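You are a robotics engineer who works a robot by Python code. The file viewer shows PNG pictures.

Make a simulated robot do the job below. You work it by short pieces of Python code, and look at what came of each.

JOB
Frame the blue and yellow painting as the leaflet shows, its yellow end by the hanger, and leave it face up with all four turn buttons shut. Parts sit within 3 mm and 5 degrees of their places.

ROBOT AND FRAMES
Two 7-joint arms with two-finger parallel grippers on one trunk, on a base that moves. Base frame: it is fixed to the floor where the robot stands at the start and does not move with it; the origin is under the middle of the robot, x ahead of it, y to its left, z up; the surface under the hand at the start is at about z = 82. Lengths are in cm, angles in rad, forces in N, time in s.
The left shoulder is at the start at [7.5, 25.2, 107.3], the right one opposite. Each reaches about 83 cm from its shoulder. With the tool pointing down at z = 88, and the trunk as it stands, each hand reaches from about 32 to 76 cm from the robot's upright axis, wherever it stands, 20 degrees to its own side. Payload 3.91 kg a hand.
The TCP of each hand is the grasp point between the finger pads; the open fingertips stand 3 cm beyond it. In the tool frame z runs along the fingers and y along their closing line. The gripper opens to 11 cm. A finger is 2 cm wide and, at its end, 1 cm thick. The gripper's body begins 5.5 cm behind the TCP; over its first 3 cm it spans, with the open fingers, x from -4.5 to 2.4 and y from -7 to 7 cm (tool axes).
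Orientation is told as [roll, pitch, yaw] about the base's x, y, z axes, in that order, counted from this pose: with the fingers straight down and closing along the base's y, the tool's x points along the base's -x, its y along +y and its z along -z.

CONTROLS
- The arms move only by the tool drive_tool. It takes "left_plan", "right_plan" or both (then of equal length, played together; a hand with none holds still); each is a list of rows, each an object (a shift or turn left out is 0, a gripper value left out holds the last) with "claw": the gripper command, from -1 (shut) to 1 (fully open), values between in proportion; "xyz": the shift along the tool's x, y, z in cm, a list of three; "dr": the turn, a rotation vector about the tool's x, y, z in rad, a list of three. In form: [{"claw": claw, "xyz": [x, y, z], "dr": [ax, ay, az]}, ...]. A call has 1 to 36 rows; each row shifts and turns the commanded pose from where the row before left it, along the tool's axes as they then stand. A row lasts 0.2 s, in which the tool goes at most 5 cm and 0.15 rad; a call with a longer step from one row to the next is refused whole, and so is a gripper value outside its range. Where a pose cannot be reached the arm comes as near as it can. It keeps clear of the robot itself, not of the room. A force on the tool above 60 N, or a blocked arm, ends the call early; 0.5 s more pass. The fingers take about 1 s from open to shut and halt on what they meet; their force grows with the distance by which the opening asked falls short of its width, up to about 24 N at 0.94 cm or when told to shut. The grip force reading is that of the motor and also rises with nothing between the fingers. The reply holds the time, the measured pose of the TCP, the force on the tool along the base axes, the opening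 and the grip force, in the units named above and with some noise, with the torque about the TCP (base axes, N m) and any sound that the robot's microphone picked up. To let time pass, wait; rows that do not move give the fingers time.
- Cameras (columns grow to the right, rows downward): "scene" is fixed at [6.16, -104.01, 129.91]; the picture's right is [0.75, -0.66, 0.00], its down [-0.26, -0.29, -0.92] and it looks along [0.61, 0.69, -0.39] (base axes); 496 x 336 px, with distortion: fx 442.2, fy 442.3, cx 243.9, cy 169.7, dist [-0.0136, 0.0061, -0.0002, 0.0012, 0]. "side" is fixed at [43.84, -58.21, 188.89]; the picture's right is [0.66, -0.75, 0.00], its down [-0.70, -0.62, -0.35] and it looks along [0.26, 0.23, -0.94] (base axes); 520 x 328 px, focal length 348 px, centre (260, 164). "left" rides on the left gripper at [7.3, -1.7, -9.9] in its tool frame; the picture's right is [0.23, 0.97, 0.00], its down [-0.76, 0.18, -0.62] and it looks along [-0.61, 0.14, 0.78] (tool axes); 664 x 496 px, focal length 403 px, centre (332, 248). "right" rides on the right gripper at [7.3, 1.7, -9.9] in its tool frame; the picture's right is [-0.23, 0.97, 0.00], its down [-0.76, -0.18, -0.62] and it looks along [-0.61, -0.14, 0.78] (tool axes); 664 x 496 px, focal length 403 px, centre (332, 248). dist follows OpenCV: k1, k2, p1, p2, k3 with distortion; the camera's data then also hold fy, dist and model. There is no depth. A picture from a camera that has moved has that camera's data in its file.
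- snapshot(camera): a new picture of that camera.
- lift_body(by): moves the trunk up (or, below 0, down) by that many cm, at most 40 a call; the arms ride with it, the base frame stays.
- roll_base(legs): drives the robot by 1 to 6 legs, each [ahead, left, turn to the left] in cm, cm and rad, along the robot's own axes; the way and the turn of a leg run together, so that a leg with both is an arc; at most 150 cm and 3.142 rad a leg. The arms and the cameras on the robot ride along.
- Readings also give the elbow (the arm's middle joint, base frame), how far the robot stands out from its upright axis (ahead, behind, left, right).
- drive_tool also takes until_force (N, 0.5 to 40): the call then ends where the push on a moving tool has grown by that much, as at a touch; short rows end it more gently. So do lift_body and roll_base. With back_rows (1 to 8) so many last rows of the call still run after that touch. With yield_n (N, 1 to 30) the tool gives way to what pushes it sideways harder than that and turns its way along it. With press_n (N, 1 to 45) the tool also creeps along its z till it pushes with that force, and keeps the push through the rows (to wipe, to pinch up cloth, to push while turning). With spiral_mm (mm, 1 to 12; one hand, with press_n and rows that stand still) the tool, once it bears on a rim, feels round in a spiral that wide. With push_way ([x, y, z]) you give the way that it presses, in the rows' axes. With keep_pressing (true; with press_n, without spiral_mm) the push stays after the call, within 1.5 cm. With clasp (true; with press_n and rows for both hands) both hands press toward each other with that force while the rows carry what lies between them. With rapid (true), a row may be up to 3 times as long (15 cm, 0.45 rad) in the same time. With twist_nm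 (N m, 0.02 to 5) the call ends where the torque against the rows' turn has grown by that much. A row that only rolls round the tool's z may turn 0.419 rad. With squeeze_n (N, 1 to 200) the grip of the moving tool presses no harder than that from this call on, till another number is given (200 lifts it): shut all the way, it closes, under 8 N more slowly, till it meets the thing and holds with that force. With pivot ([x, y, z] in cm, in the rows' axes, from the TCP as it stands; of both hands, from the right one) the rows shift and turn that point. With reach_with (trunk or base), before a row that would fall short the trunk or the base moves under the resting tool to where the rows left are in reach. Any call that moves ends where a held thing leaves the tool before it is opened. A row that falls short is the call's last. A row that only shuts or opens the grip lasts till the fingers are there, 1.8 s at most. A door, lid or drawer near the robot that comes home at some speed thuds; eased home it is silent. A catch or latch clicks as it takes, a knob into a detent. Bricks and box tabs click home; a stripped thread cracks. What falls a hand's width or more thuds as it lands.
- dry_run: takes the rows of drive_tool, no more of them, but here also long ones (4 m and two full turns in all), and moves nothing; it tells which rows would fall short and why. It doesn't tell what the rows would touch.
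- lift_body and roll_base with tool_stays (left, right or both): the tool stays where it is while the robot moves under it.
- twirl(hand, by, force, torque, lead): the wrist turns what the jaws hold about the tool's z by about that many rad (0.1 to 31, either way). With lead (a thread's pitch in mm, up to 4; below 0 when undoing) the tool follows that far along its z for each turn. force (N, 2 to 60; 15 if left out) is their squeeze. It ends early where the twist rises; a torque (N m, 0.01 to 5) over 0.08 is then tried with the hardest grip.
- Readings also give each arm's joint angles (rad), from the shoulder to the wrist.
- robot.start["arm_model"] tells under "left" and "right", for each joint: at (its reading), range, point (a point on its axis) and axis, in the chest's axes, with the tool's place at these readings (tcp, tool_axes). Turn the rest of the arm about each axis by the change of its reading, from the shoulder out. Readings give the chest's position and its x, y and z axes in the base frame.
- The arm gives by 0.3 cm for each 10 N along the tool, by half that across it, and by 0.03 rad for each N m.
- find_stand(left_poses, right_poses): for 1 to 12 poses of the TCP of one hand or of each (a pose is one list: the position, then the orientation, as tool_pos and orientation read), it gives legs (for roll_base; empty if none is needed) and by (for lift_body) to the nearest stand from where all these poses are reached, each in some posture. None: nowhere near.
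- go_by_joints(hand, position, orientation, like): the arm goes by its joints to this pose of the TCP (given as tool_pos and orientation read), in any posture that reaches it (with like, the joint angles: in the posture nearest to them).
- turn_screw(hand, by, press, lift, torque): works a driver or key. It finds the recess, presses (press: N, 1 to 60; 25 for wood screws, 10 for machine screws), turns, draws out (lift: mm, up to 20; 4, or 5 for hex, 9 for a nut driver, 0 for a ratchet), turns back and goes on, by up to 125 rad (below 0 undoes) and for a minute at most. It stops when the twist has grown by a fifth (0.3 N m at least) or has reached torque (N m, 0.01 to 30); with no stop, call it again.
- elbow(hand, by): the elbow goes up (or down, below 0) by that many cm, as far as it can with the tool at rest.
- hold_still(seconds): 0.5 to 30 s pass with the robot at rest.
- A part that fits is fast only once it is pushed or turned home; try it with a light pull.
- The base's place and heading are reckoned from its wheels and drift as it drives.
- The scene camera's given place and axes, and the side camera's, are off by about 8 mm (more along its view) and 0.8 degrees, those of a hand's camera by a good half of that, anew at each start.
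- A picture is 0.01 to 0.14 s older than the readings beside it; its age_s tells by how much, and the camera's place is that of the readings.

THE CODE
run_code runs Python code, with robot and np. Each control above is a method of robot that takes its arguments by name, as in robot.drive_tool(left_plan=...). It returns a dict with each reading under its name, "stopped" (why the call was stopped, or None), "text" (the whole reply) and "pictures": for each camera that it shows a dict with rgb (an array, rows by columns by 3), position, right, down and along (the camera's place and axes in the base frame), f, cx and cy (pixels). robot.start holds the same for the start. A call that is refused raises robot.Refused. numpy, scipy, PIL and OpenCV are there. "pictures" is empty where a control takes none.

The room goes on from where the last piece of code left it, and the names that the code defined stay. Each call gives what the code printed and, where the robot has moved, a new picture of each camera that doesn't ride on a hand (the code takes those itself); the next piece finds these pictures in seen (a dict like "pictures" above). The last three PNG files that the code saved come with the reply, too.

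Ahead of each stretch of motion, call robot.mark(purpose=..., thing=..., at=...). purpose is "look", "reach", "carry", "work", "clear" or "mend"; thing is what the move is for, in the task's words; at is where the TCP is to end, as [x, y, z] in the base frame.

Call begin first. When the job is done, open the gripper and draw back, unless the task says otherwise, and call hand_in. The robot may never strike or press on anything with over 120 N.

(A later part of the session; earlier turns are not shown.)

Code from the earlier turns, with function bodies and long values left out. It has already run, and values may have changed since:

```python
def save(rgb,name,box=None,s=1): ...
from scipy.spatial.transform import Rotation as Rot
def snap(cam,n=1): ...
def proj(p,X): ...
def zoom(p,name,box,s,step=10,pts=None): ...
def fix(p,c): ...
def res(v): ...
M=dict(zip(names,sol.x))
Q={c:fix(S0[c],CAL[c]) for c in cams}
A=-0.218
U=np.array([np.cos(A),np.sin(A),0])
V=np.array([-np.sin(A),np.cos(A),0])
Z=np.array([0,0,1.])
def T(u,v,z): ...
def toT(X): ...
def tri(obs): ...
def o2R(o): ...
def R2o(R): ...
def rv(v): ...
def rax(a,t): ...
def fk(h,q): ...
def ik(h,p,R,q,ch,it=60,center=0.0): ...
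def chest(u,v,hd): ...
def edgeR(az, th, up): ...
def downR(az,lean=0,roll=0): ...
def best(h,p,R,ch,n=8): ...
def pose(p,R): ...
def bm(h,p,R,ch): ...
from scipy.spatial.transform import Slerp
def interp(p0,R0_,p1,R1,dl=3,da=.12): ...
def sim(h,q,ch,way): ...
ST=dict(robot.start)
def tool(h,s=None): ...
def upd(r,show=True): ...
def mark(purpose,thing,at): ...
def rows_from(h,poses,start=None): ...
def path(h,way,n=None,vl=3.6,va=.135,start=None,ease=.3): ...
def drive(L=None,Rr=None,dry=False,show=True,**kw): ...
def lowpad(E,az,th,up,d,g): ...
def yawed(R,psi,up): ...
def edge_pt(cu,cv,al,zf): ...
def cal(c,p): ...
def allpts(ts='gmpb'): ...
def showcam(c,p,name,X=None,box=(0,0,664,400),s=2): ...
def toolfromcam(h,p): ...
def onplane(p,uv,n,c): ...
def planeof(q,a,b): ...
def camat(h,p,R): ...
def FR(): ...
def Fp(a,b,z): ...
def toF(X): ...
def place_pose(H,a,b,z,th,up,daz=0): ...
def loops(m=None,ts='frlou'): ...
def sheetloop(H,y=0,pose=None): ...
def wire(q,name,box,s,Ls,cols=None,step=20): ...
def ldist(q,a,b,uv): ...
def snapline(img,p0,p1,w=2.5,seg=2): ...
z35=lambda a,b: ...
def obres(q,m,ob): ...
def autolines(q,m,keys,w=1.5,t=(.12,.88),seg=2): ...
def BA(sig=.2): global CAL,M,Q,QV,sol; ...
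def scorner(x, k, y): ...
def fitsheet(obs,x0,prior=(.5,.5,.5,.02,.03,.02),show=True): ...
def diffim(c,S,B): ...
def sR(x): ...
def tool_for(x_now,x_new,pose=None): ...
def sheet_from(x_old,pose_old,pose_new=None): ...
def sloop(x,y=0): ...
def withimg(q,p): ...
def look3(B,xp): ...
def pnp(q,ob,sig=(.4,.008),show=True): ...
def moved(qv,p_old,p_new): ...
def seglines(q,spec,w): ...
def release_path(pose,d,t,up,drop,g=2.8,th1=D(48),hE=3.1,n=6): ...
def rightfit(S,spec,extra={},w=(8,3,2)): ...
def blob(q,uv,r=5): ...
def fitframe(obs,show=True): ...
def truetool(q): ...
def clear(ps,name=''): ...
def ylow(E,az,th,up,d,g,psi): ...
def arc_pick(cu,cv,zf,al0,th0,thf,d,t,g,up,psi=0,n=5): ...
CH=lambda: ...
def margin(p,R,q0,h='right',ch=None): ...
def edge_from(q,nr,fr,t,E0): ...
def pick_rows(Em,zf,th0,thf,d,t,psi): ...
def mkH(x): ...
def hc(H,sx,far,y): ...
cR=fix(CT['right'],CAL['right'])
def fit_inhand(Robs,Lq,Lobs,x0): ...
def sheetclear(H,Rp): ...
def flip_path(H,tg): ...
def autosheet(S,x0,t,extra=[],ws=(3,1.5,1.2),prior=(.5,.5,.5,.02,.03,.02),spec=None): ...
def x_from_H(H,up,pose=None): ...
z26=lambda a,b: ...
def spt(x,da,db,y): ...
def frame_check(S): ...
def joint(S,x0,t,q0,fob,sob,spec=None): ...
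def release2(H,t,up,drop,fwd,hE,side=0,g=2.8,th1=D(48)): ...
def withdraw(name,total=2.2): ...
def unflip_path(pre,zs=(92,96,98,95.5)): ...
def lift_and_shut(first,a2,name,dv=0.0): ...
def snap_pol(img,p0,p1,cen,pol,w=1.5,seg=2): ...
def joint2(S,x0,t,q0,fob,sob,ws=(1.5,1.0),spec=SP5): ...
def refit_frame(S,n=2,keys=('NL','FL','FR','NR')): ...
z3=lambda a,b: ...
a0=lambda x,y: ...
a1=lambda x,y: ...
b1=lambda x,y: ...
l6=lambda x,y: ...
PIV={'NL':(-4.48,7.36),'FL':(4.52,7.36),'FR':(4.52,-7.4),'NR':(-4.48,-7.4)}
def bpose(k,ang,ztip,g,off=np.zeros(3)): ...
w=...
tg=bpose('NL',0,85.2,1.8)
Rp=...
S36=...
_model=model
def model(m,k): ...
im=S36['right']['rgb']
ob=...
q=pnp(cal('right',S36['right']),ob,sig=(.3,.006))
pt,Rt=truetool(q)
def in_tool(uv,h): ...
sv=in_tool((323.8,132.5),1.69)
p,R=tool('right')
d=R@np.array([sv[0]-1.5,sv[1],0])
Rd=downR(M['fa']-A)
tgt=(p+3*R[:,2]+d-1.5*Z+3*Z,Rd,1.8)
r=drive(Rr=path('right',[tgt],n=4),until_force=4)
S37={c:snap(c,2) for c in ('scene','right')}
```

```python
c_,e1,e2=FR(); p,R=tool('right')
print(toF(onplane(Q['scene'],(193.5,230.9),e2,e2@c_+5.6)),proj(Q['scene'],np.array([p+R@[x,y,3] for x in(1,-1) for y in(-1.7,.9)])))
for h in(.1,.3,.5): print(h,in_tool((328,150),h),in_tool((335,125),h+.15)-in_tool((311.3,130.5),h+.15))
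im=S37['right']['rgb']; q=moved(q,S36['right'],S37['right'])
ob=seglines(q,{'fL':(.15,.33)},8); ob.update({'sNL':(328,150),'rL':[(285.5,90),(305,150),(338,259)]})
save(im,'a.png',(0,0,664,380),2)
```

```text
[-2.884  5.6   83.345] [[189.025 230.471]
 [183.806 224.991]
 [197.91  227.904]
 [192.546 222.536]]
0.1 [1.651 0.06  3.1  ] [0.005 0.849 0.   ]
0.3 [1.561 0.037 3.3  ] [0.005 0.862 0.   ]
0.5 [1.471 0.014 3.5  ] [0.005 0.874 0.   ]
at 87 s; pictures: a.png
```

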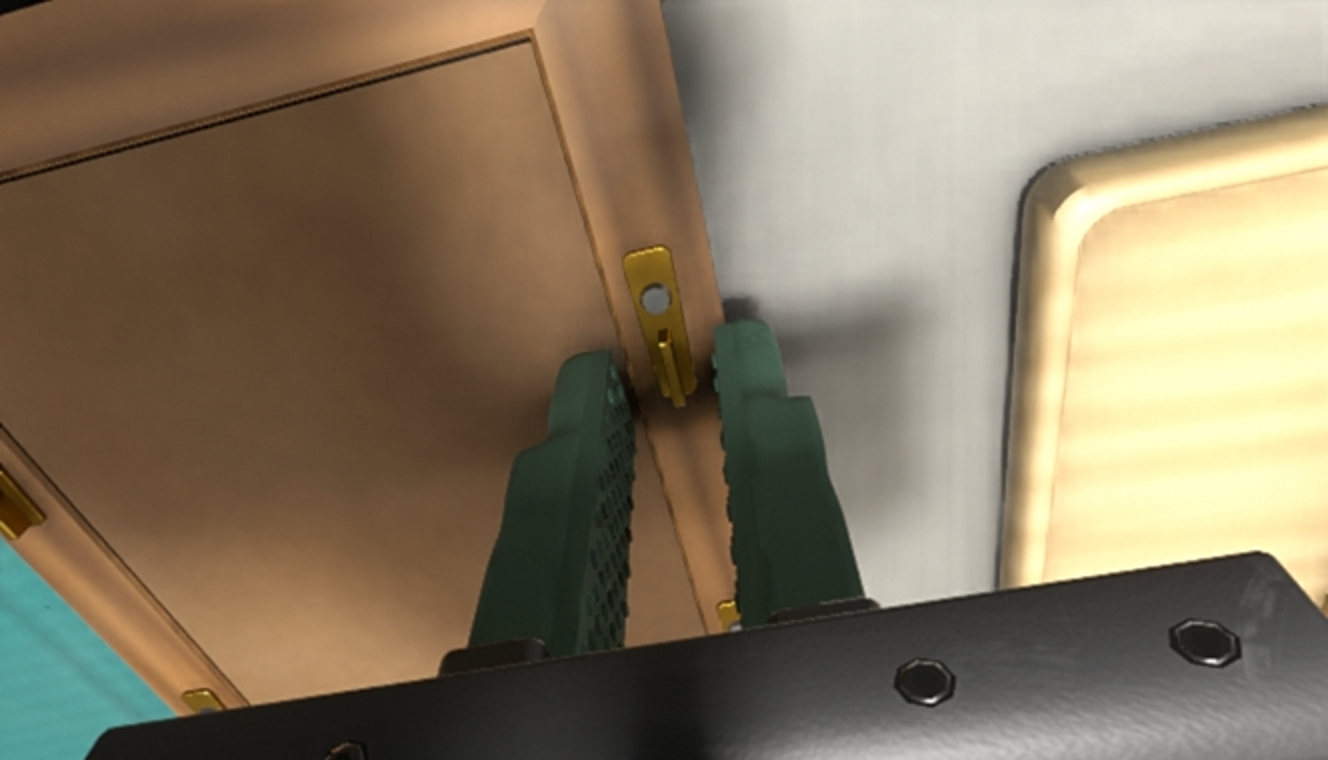

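```python
def turn_rows(piv,angs,dz=0):
    p,R=tool('right'); return [(piv+rv([0,0,a])@(p-piv)+dz*Z,rv([0,0,a])@R,0) for a in angs]
p,R=tool('right'); piv=p+R@[1.65,0,3]
mark('work','turn button',piv+rv([0,0,-np.pi/2])@(p-piv))
r=drive(Rr=turn_rows(piv,[0,-.1,-.22]),twist_nm=.6); pose_b=(p,R)
S38={c:snap(c,2) for c in ('scene','side','right')}
frame_check(S38)
wire(cal('scene',S38['scene']),'b.png',(135,185,305,290),8,loops(ts='f')); save(S38['right']['rgb'],'a.png',(0,0,664,380),2)
```

```text
t 88.3 stopped: None
  left T [67.81  3.82 94.14] o [-0.008, -0.351, -0.745] F [0.0, -0.1, 0.0] M [0.01, -0.02, 0.0] gap 0.01 grip 18.6 q [ 2.22 -0.14 -1.55  1.25 -1.73  1.35 -2.33]
  right T [ 59.62 -25.2   86.83] o [-0.001, -0.002, -0.424] F [1.2, -1.5, 1.1] M [-0.04, -0.05, 0.02] gap 0.17 grip 23.7 q [-0.76  1.71  1.24  1.99  1.57 -1.48  0.84]
side {'fF': array([-0.1,  1. ]), 'fL': array([1.01, 0.21]), 'fR': array([-0.08,  0.02])}
scene {'fF': array([-0.09, -0.29]), 'fR': array([-0.18,  0.02]), 'rR': array([ 0.22, -0.38])}
bumpers [array([ 0.04, -3.76]), array([-0.34,  0.02]), array([0.1 , 0.04]), array([0.01, 0.59])]
at 88 s; pictures: scene, side, b.png, a.png
```

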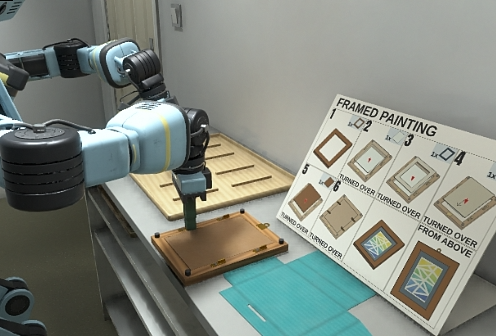

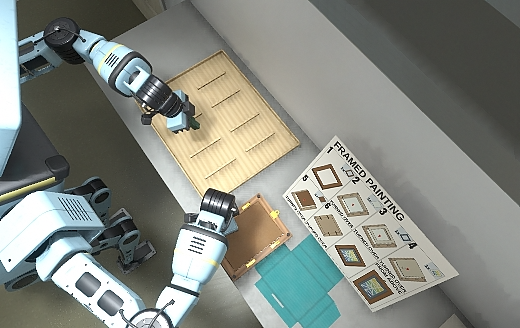

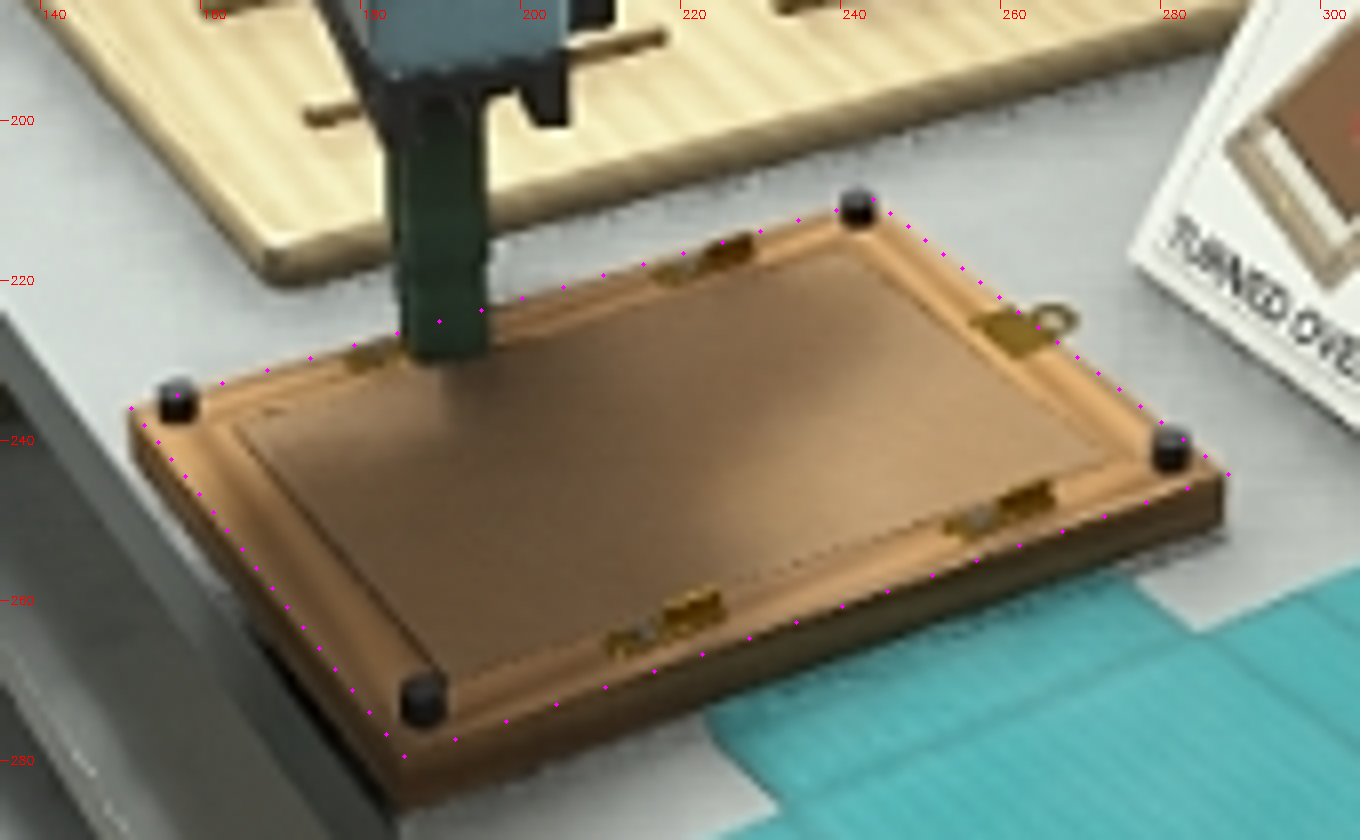

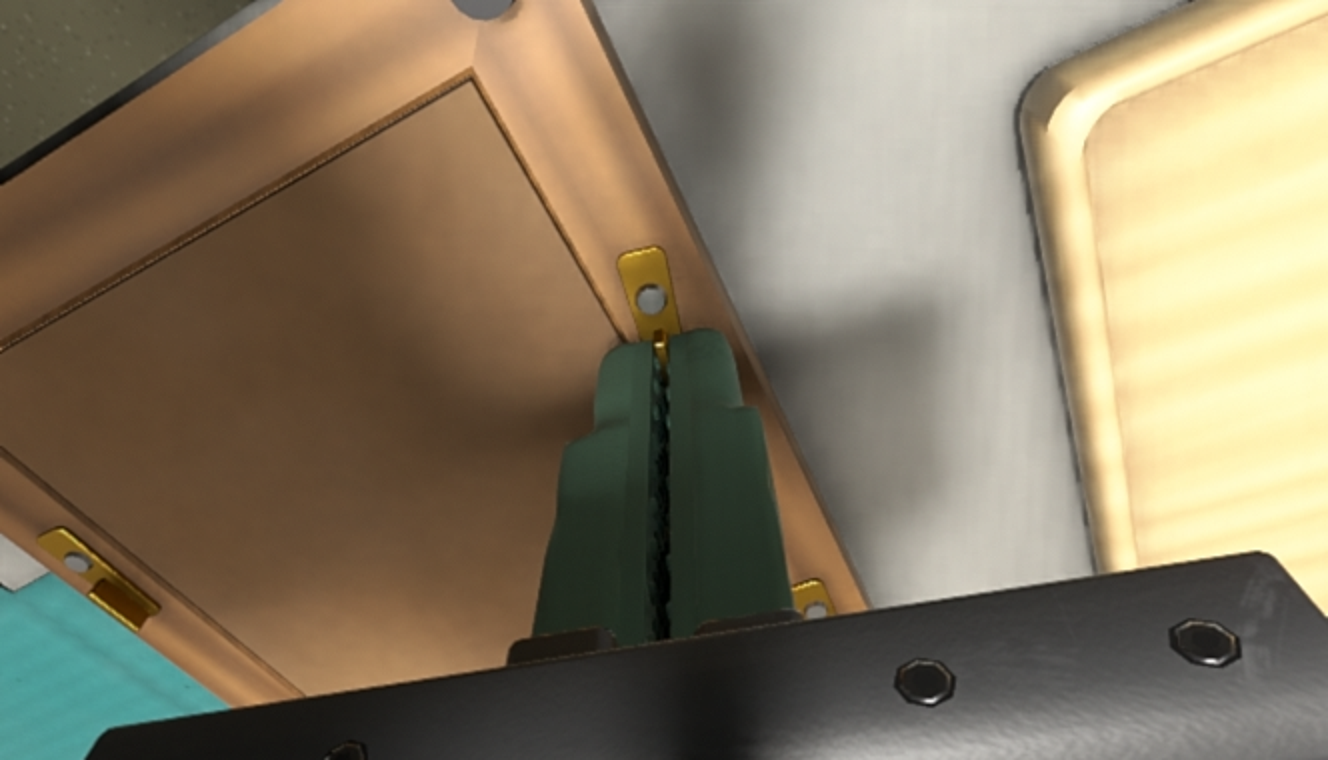

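```python
p,R=tool('right'); piv=p+R@[1.65,0,3]
rest=(M['fa']-np.pi/2)-R2o(R)[2]
sh=np.cumsum([.9]+[1]*8+[.55]); 
r=drive(Rr=turn_rows(piv,rest*sh/sh[-1]),twist_nm=.25)
S39={c:snap(c,2) for c in ('scene','side','right')}
frame_check(S39)
wire(cal('scene',S39['scene']),'b.png',(135,185,305,290),8,loops(ts='f')); wire(cal('right',S39['right']),'a.png',(0,0,664,380),2,loops(ts='fr'))
```

```text
t 90.6 stopped: None
  left T [67.8   3.85 94.14] o [-0.008, -0.351, -0.745] F [-0.3, -0.5, 0.1] M [-0.03, 0.04, 0.01] gap 0.01 grip 19.0 q [ 2.22 -0.14 -1.55  1.25 -1.73  1.35 -2.33]
  right T [ 58.   -26.47  86.89] o [0.001, 0.001, -1.771] F [0.3, 0.8, -0.9] M [-0.02, 0.01, 0.02] gap 0.17 grip 24.5 q [-0.67  1.65  1.16  2.02  1.57 -1.5   2.15]
side {'fF': array([-0.2,  1. ]), 'fL': array([-0.89,  0.01]), 'fR': array([-0.38,  0.02])}
scene {'fF': array([-0.19, -0.29]), 'fR': array([-0.48, -0.09]), 'rR': array([-0.78, -0.48])}
bumpers [array([2.85, 0.03]), array([ 0.06, -0.04]), array([0.14, 0.23]), array([-0.68,  0.23])]
at 91 s; pictures: scene, side, b.png, a.png
```

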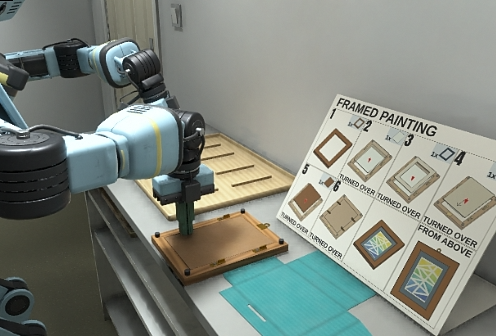

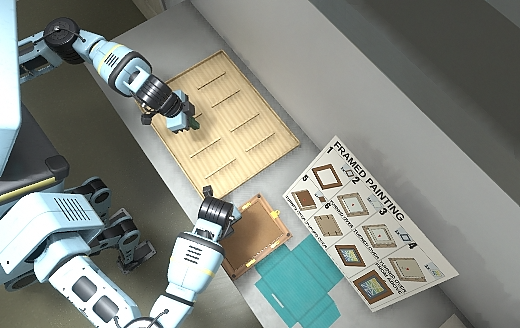

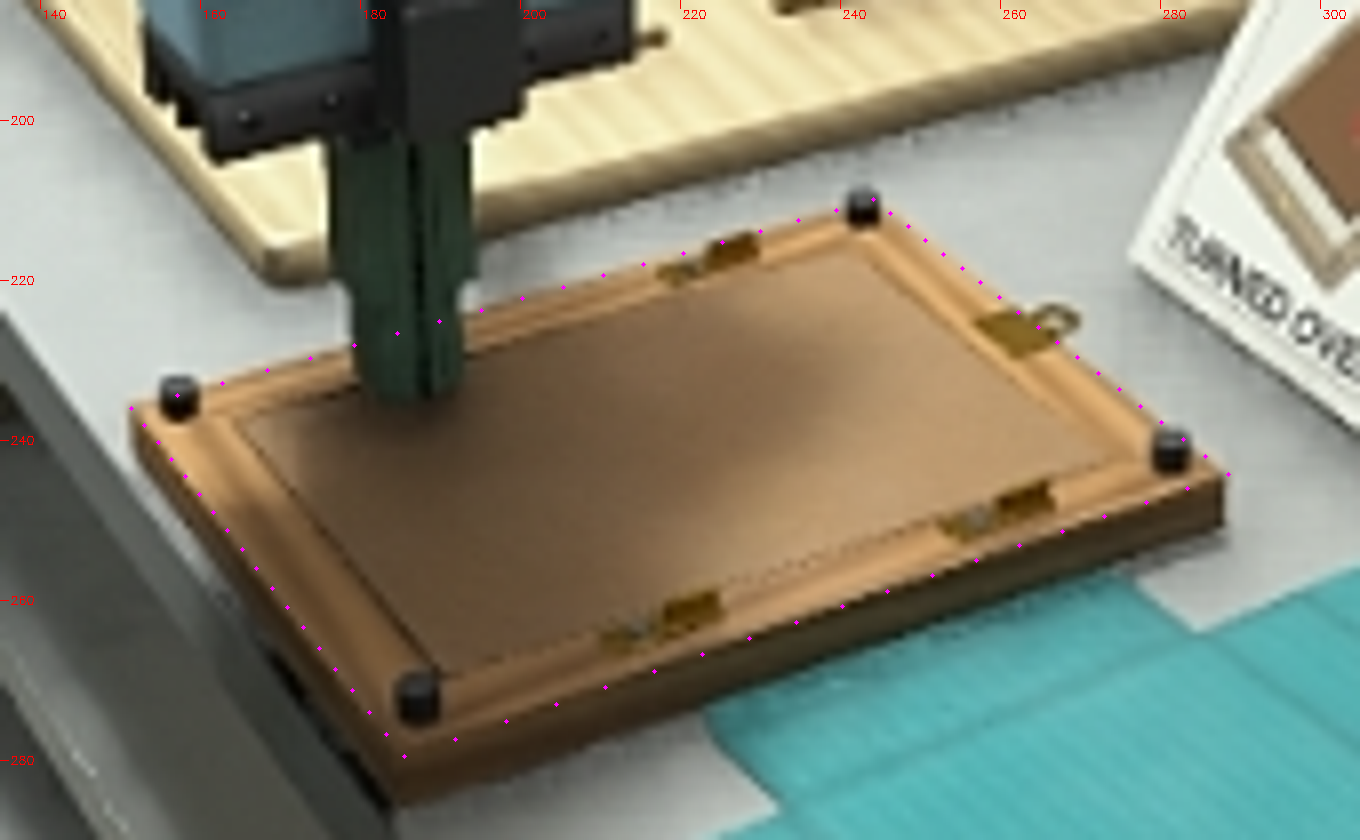

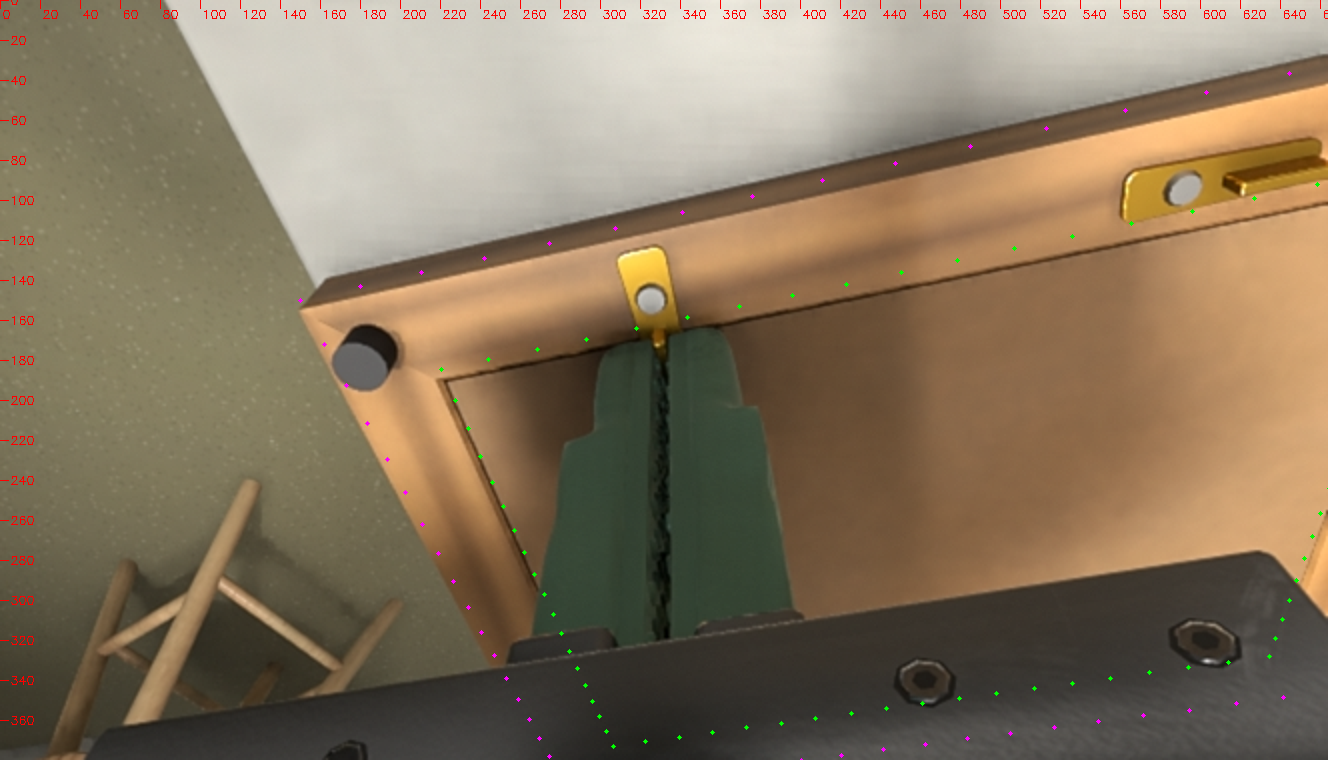

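```python
print(M)
print(tool('right'))
```

```text
{'L': np.float64(17.785793510209604), 'W': np.float64(12.657526397860664), 'bx': np.float64(65.41450899128186), 'by': np.float64(-19.308070698274687), 'ba': np.float64(-0.21818329124754546), 'bz': np.float64(83.2324328738948), 'mx': np.float64(81.11332192127401), 'my': np.float64(-22.755183143406065), 'ma': np.float64(-0.21545510676535148), 'mz': np.float64(83.08599937007985), 'px': np.float64(85.35878625638315), 'py': np.float64(-2.9922078959560547), 'pa': np.float64(-0.21387284672572487), 'pz': np.float64(83.32235169556864), 'gx': np.float64(69.84472343043336), 'gy': np.float64(0.7928084407877775), 'ga': np.float64(-0.21943641429601762), 'gz': np.float64(83.21914674868962), 'fx': np.float64(54.218135941762355), 'fy': np.float64(-44.8199119954247), 'fa': np.float64(-0.20373401775510802), 'fz': np.float64(83.19548530548371), 'uz': np.float64(81.74237889475165), 'kz': np.float64(84.02857334349366), 'lz': np.float64(82.49505138065292), 'fL': np.float64(21.844719722755773), 'fW': np.float64(16.792286747867045), 'kL': np.float64(19.914531164340566), 'kW': np.float64(14.789950165752456), 'rL': np.float64(17.8772825049923), 'rW': np.float64(12.88604686507588), 'oL': np.float64(16.545655132898883), 'oW': np.float64(11.55848667349292), 'tz': np.float64(2.9515402278955434), 'tw': np.float64(0.9422365717939449), 'ox': np.float64(0.04334719819058347), 'oy': np.float64(-0.05704337067211269), 'oa': np.float64(0.002052929243592082)}
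(array([ 50.9 , -38.39,  86.89]), array([[ 0.199,  0.98 ,  0.001],
       [ 0.98 , -0.199,  0.001],
       [ 0.001,  0.001, -1.   ]]))
at 91 s; pictures: none, as the robot has not moved
```

```python
S={c:snap(c,2) for c in ('scene','side','right')}
save(S['right']['rgb'],'a.png',None,1.5); save(S['scene']['rgb'],'b.png',None,2); save(S['side']['rgb'],'c.png',None,2)
for k in PIV: print(k,toT(bpose(k,0,85.2,1.8)[0]))
print({k:v for k,v in ST.items() if k not in('pictures','text')})
```

```text
NL [ 59.544 -24.716  88.2  ]
FL [ 68.543 -24.588  88.2  ]
FR [ 68.753 -39.346  88.2  ]
NR [ 59.754 -39.475  88.2  ]
{'stopped': None, 't': 90.6, 'left_tool_pos': [67.03, -10.91, 94.14], 'left_orientation': [-0.008, -0.351, -0.745], 'left_contact_force': [-0.3, -0.5, 0.1], 'left_moment': [-0.03, 0.04, 0.01], 'left_finger_gap': 0.01, 'left_grip_force': 19.0, 'left_joint angles': [2.217, -0.141, -1.552, 1.255, -1.73, 1.354, -2.332], 'left_elbow': [58.07, 24.36, 110.92], 'right_tool_pos': [50.9, -38.39, 86.89], 'right_orientation': [0.001, 0.001, -1.771], 'right_contact_force': [0.3, 0.8, -0.9], 'right_moment': [-0.02, 0.01, 0.02], 'right_finger_gap': 0.17, 'right_grip_force': 24.5, 'right_joint angles': [-0.674, 1.649, 1.155, 2.016, 1.569, -1.496, 2.155], 'right_elbow': [21.19, -47.15, 107.94], 'trunk travel left (down, up)': [-33.8, 17.6], 'robot x, y, heading': [16.22, 12.35, -0.135], 'stands out': [56.9, 30.9, 31.4, 64.8], 'chest position': [21.97, 11.45, 108.45], 'chest axes': [[0.845, -0.1144, -0.5224], [0.1341, 0.991, -0.0001], [0.5177, -0.07, 0.8527]], 'arm_model': {'left': {'at': [2.45323, 0.27576, -1.25018, 1.65178, -1.19625, 1.93365, -1.64288], 'range': [[-1.15192, 2.96706], [-0.40143, 2.56563], [-2.56563, 2.56563], [0.03491, 2.51327], [-2.86234, 2.86234], [-2.00713, 2.00713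], [-3.00197, 3.00197]], 'point': [[2.0, 18.2, 0.0], [2.0, 25.2, 0.0], [8.1, 27.92, 7.42], [22.11, 31.52, 25.93], [22.65, 22.95, 31.57], [19.97, 3.48, 38.64], [22.85, 3.47, 33.96]], 'axis': [[0.0, -1.0, 0.0], [-0.7722, 0.0, 0.6353], [-0.6113, -0.2723, -0.7431], [0.7874, -0.3033, -0.5367], [0.1285, 0.9322, -0.3384], [0.8492, 0.0728, 0.5231], [-0.5245, 0.0006, 0.8514]], 'slides': [False, False, False, False, False, False, False], 'tcp': [29.94, 3.47, 22.47], 'tool_axes': [[-0.8514, -0.0008, -0.5245], [-0.0004, 1.0, -0.0009], [0.5245, -0.0006, -0.8514]]}, 'right': {'at': [0.23457, 2.26474, 0.60493, 1.92807, 2.24764, -1.50744, 0.65729], 'range': [[-1.15192, 2.96706], [-0.40143, 2.56563], [-2.56563, 2.56563], [0.03491, 2.51327], [-2.86234, 2.86234], [-2.00713, 2.00713], [-3.00197, 3.00197]], 'point': [[2.0, -18.2, 0.0], [2.0, -25.2, 0.0], [0.52, -32.88, 6.21], [-0.85, -49.69, 22.55], [6.41, -45.48, 28.48], [21.16, -32.74, 36.0], [24.04, -32.74, 31.32]], 'axis': [[0.0, -1.0, 0.0], [-0.9726, 0.0, -0.2324], [-0.1486, -0.7688, 0.622], [-0.7001, 0.526, 0.4828], [0.7063, 0.6096, 0.3599], [0.5203, -0.7917, 0.32], [0.5238, 0.0, -0.8518]], 'slides': [False, False, False, False, False, False, False], 'tcp': [31.11, -32.74, 19.82], 'tool_axes': [[-0.8518, 0.0001, -0.5238], [0.0001, 1.0, 0.0001], [0.5238, 0.0, -0.8518]]}}, "left joints allow a turn about the tool's z of": [0.524, -5.585], "right joints allow a turn about the tool's z of": [0.698, -5.061], 'stopped in row 9 (left hand)': "the force on the tool changed by as much as was asked; the commanded pose now lies on the row's line, as far along as the tool got", 'stopped in row 14 (left hand)': "the force on the tool changed by as much as was asked; the commanded pose now lies on the row's line, as far along as the tool got", 'stopped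 in row 11 (left hand)': "the force on the tool changed by as much as was asked; the commanded pose now lies on the row's line, as far along as the tool got", 'stopped in row 12 (left hand)': "the force on the tool changed by as much as was asked; the commanded pose now lies on the row's line, as far along as the tool got"}
at 91 s; pictures: a.png, b.png, c.png
```

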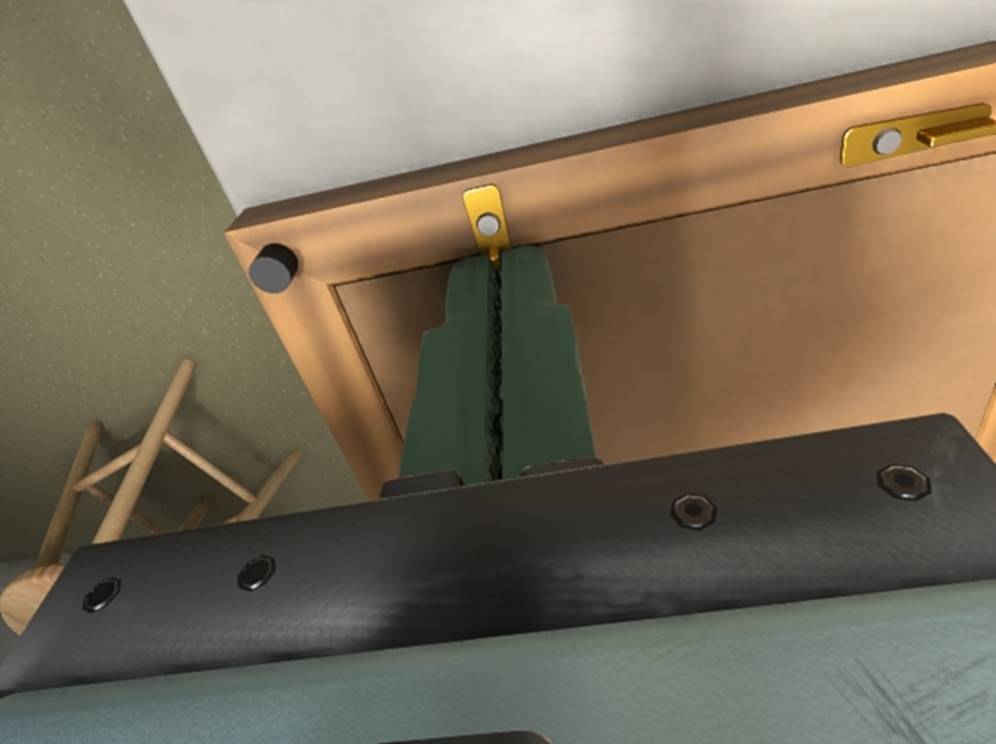

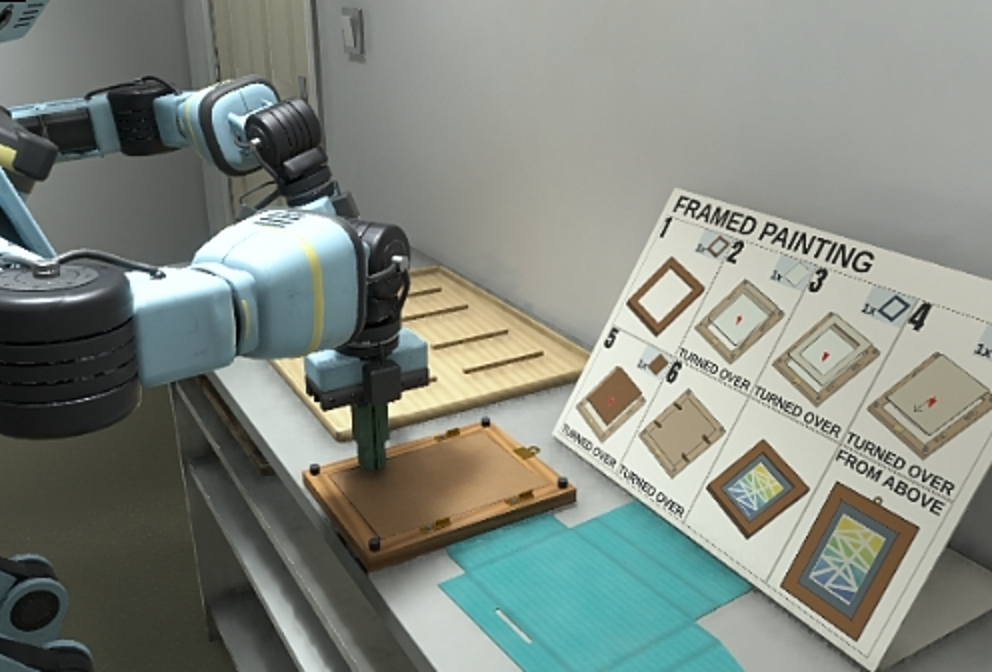

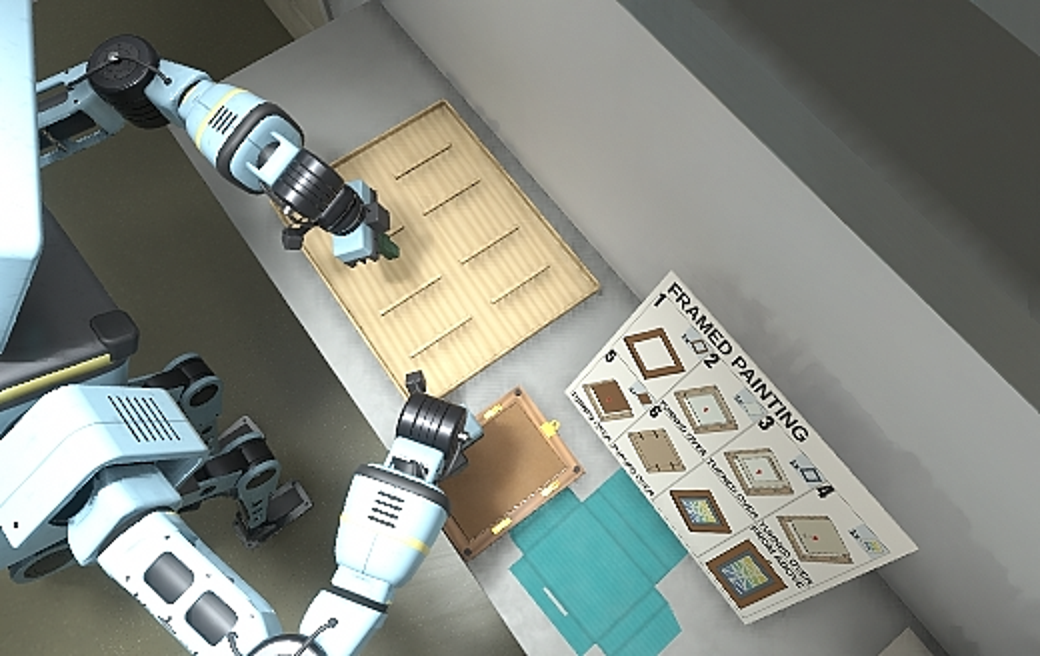

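```python
p,R=tool('right')
for nm,uv in(('NL',(488/1.5,224/1.5)),('FL',(888/1.5,141/1.5))):
    x=in_tool(np.array(uv),0.25); print(nm,x.round(2),toF(p+R@x).round(2))
tg=bpose('FL',0,85.2,1.8)
rows=[(p,R,1.8),(p+.3*Z,R,1.8)]+path('right',[(p+2.2*Z,R,1.8),((p+tg[0])/2+2.2*Z,downR(M['fa']-A-.8),1.8),(tg[0]+.8*Z,tg[1],1.8),tg],start=(p+.3*Z,R))
print(len(rows)); clear(rows); drive(Rr=rows,dry=True)
mark('reach','far-left turn button',tg[0])
r=drive(Rr=rows)
q=snap('right',2); save(q['rgb'],'a.png',None,1.5); zoom(q,'b.png',(270,90,390,220),7)
```

```text
NL [ 1.63 -0.04  3.25] [-4.6   7.26 83.64]
FL [1.53 8.97 3.25] [ 4.42  7.19 83.65]
16
 lowest body z over table 92.4, leaflet gap 10.5
every row is in reach
t 94.4 stopped: None
  left T [67.82  3.82 94.13] o [-0.008, -0.351, -0.745] F [-0.6, 0.7, -1.0] M [-0.01, 0.01, 0.01] gap 0.01 grip 18.9 q [ 2.22 -0.14 -1.55  1.25 -1.73  1.35 -2.33]
  right T [ 68.61 -24.69  88.  ] o [0.005, 0.008, -0.203] F [-0.2, -0.4, 0.5] M [0.01, 0.01, 0.01] gap 1.79 grip 0.0 q [-0.73  1.98  1.17  1.62  1.69 -1.44  0.5 ]
at 94 s; pictures: scene, side, a.png, b.png
```

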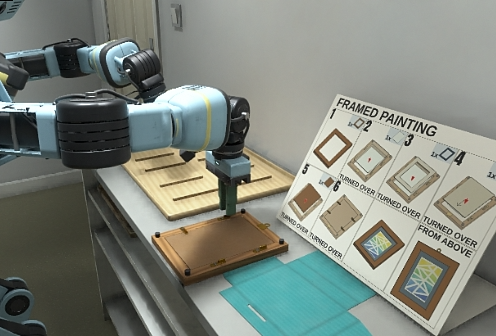

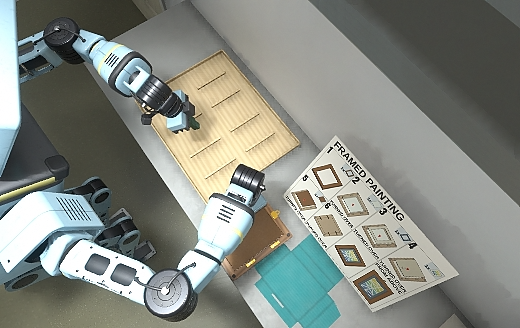

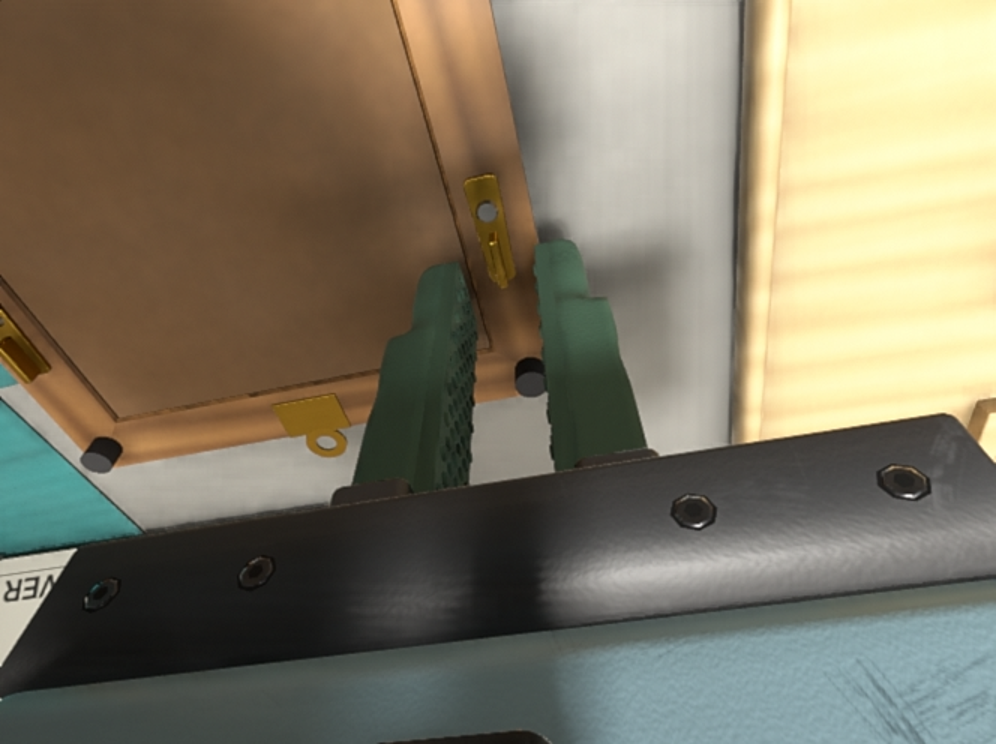

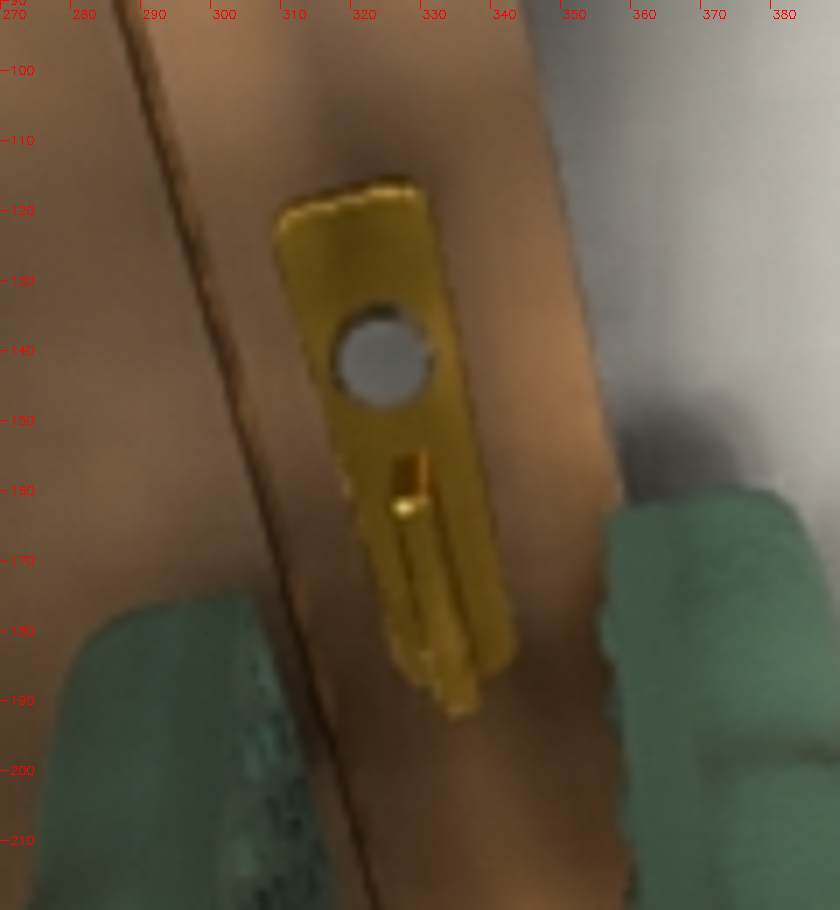

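```python
p,R=tool('right')
for h in(1.2,1.36,1.5):
    x=in_tool(np.array([324.7,142]),h); print(h,x.round(2),toF(p+R@x).round(2))
# bumpers for scale
for h in (.8,1.0,1.2):
    a=in_tool(np.array([530,382])/1.5,h); b=in_tool(np.array([97,460])/1.5,h); print(h,a.round(2),b.round(2),np.linalg.norm(a-b))
```

```text
1.2 [ 1.5  -0.11  4.2 ] [ 4.56  7.16 83.81]
1.36 [ 1.43 -0.13  4.36] [ 4.62  7.14 83.65]
1.5 [ 1.37 -0.15  4.5 ] [ 4.68  7.12 83.51]
0.8 [-3.87 -0.09  3.8 ] [ -3.9  -14.99   3.8 ] 14.901302816229016
1.0 [-4.03 -0.11  4.  ] [ -4.07 -15.22   4.  ] 15.112854600687275
1.2 [-4.2  -0.14  4.2 ] [ -4.23 -15.46   4.2 ] 15.324406385145538
at 94 s; pictures: none, as the robot has not moved
```

```python
p,R=tool('right')
t=p+R@np.array([-.14,-.11,0]); t[2]=86.85
mark('reach','far-left turn button',t)
r=drive(Rr=[(p+(t-p)*.55,R,1.8),(t,R,1.2),(t,R,1.2)],until_force=6)
q=snap('right',2); zoom(q,'b.png',(270,90,390,220),7)
```

```text
t 95.4 stopped: None
  left T [67.81  3.83 94.14] o [-0.008, -0.351, -0.745] F [-0.7, 0.1, -0.1] M [0.03, -0.01, -0.05] gap 0.01 grip 19.1 q [ 2.22 -0.14 -1.55  1.25 -1.73  1.35 -2.33]
  right T [ 68.62 -24.81  86.75] o [0.005, 0.006, -0.206] F [1.0, -0.2, 0.2] M [-0.04, -0.03, 0.02] gap 1.18 grip 0.1 q [-0.75  1.98  1.16  1.62  1.68 -1.4   0.5 ]
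at 95 s; pictures: scene, side, b.png
```

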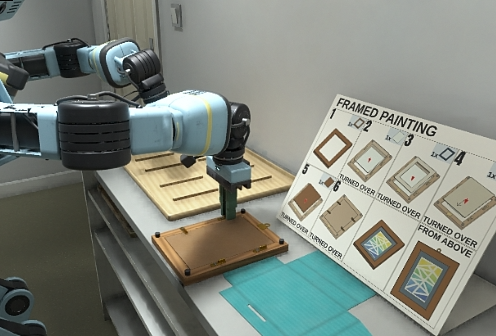

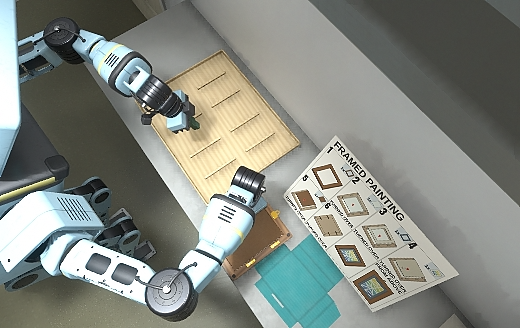

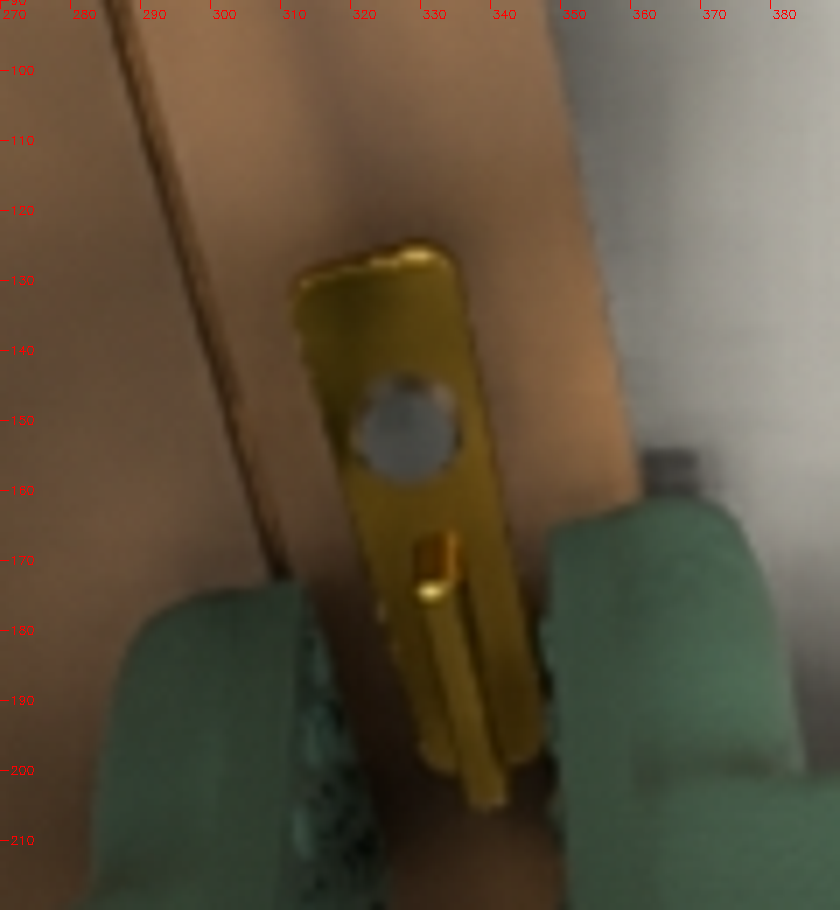

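```python
p,R=tool('right'); x=in_tool(np.array([328.2,152]),.1); print(x)
mark('work','far-left turn button',Fp(4.5,7.2-1.6,86.8))
r=upd(robot.drive_tool(right_plan=[{'claw':-1}]))
p,R=tool('right'); piv=p+R@np.array([1.63,0,3])
da=M['fa']-np.pi/2-ST['right_orientation'][2]
def angs(da,n=12):
    w=np.minimum(1,np.minimum(np.arange(n)+1,n-np.arange(n))/2.); return np.cumsum(w)/w.sum()*da
print(np.diff(angs(da)).round(3))
rows=turn_rows(piv,angs(da),dz=.05)
r=drive(Rr=rows,twist_nm=.25)
q=snap('right',2); save(q['rgb'],'a.png',None,1.5)
```

```text
[1.575 0.049 3.1  ]
t 95.9 stopped: None
  left T [67.81  3.84 94.14] o [-0.008, -0.351, -0.745] F [1.0, -0.3, 0.8] M [-0.03, -0.01, 0.03] gap 0.01 grip 18.6 q [ 2.22 -0.14 -1.55  1.25 -1.73  1.35 -2.33]
  right T [ 68.64 -24.8   86.77] o [0.006, 0.002, -0.205] F [1.1, -1.0, 1.0] M [0.0, 0.01, -0.06] gap 0.2 grip 24.0 q [-0.75  1.98  1.16  1.62  1.68 -1.4   0.5 ]
[-0.143 -0.143 -0.143 -0.143 -0.143 -0.143 -0.143 -0.143 -0.143 -0.143 -0.071]
t 98.8 stopped: None
  left T [67.81  3.82 94.14] o [-0.008, -0.351, -0.745] F [0.4, 0.0, -0.1] M [-0.01, 0.0, 0.01] gap 0.01 grip 19.0 q [ 2.22 -0.14 -1.55  1.25 -1.73  1.35 -2.33]
  right T [ 66.85 -26.36  86.9 ] o [0.004, -0.001, -1.775] F [-0.1, -0.6, 0.0] M [0.02, 0.01, 0.0] gap 0.19 grip 23.7 q [-0.7   1.92  1.12  1.68  1.66 -1.4   2.06]
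at 99 s; pictures: scene, side, a.png
```

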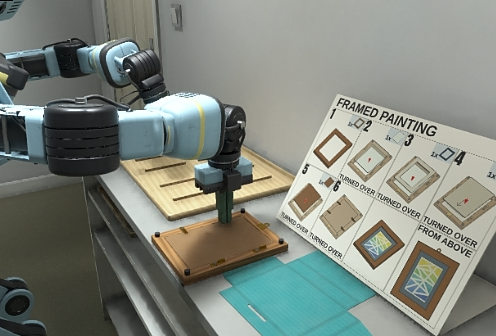

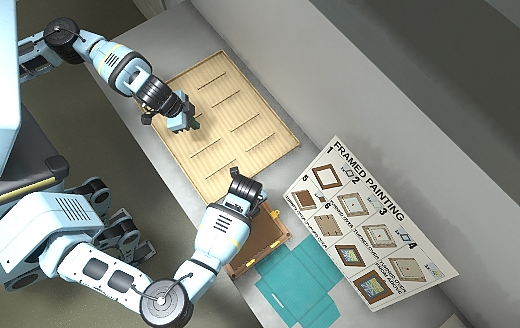

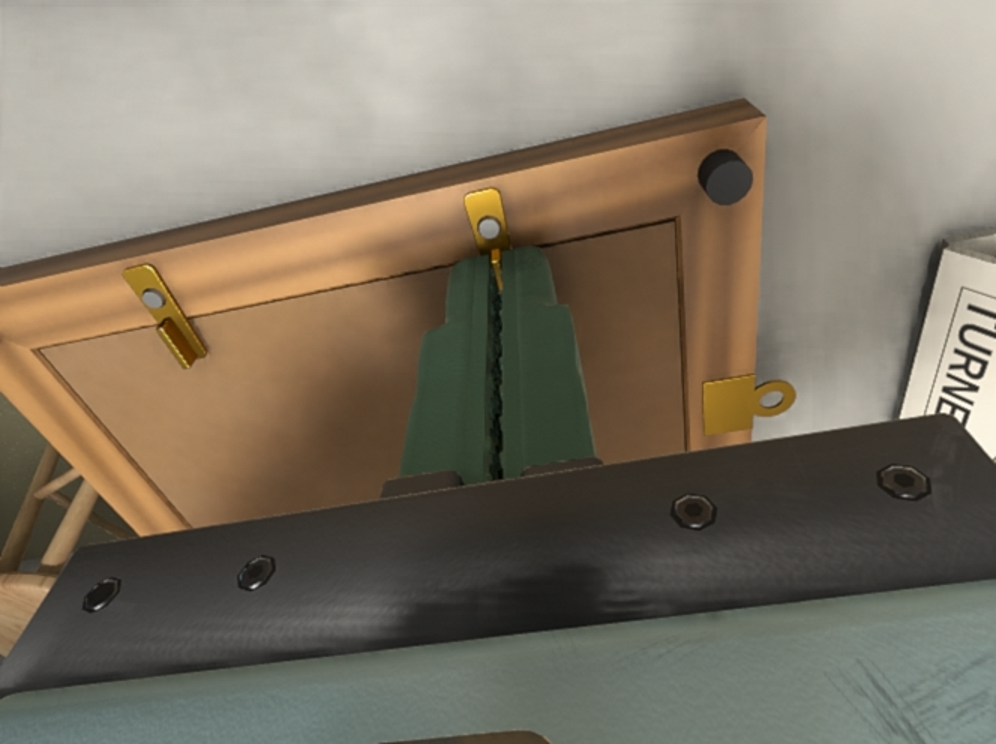

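```python
p,R=tool('right')
tg=bpose('FR',0,85.2,1.8)
rows=[(p,R,1.8),(p+.3*Z,R,1.8)]+path('right',[(p+2.0*Z+(tg[0]-p)*.04,R,1.8),((p+tg[0])/2+2.0*Z,downR(M['fa']-A-.8),1.8),(tg[0]+.7*Z,tg[1],1.8),tg],start=(p+.3*Z,R))
print(len(rows)); clear(rows); d=drive(Rr=rows,dry=True)
assert 'every row' in d['text']
mark('reach','far-right turn button',tg[0])
r=drive(Rr=rows)
q=snap('right',2); save(q['rgb'],'a.png',None,1.5); zoom(q,'b.png',(270,90,390,220),7)
```

```text
16
 lowest body z over table 92.4, leaflet gap 9.2
every row is in reach
t 102.6 stopped: None
  left T [67.82  3.83 94.13] o [-0.008, -0.351, -0.745] F [-0.5, -0.2, -0.2] M [0.01, 0.02, 0.01] gap 0.01 grip 19.0 q [ 2.22 -0.14 -1.55  1.25 -1.73  1.35 -2.33]
  right T [ 68.77 -39.36  88.3 ] o [0.002, 0.0, -0.205] F [-0.8, 0.2, 0.3] M [0.06, 0.05, -0.02] gap 1.75 grip 0.1 q [-0.74  1.88  1.17  1.27  1.69 -1.47  0.06]
at 103 s; pictures: scene, side, a.png, b.png
```

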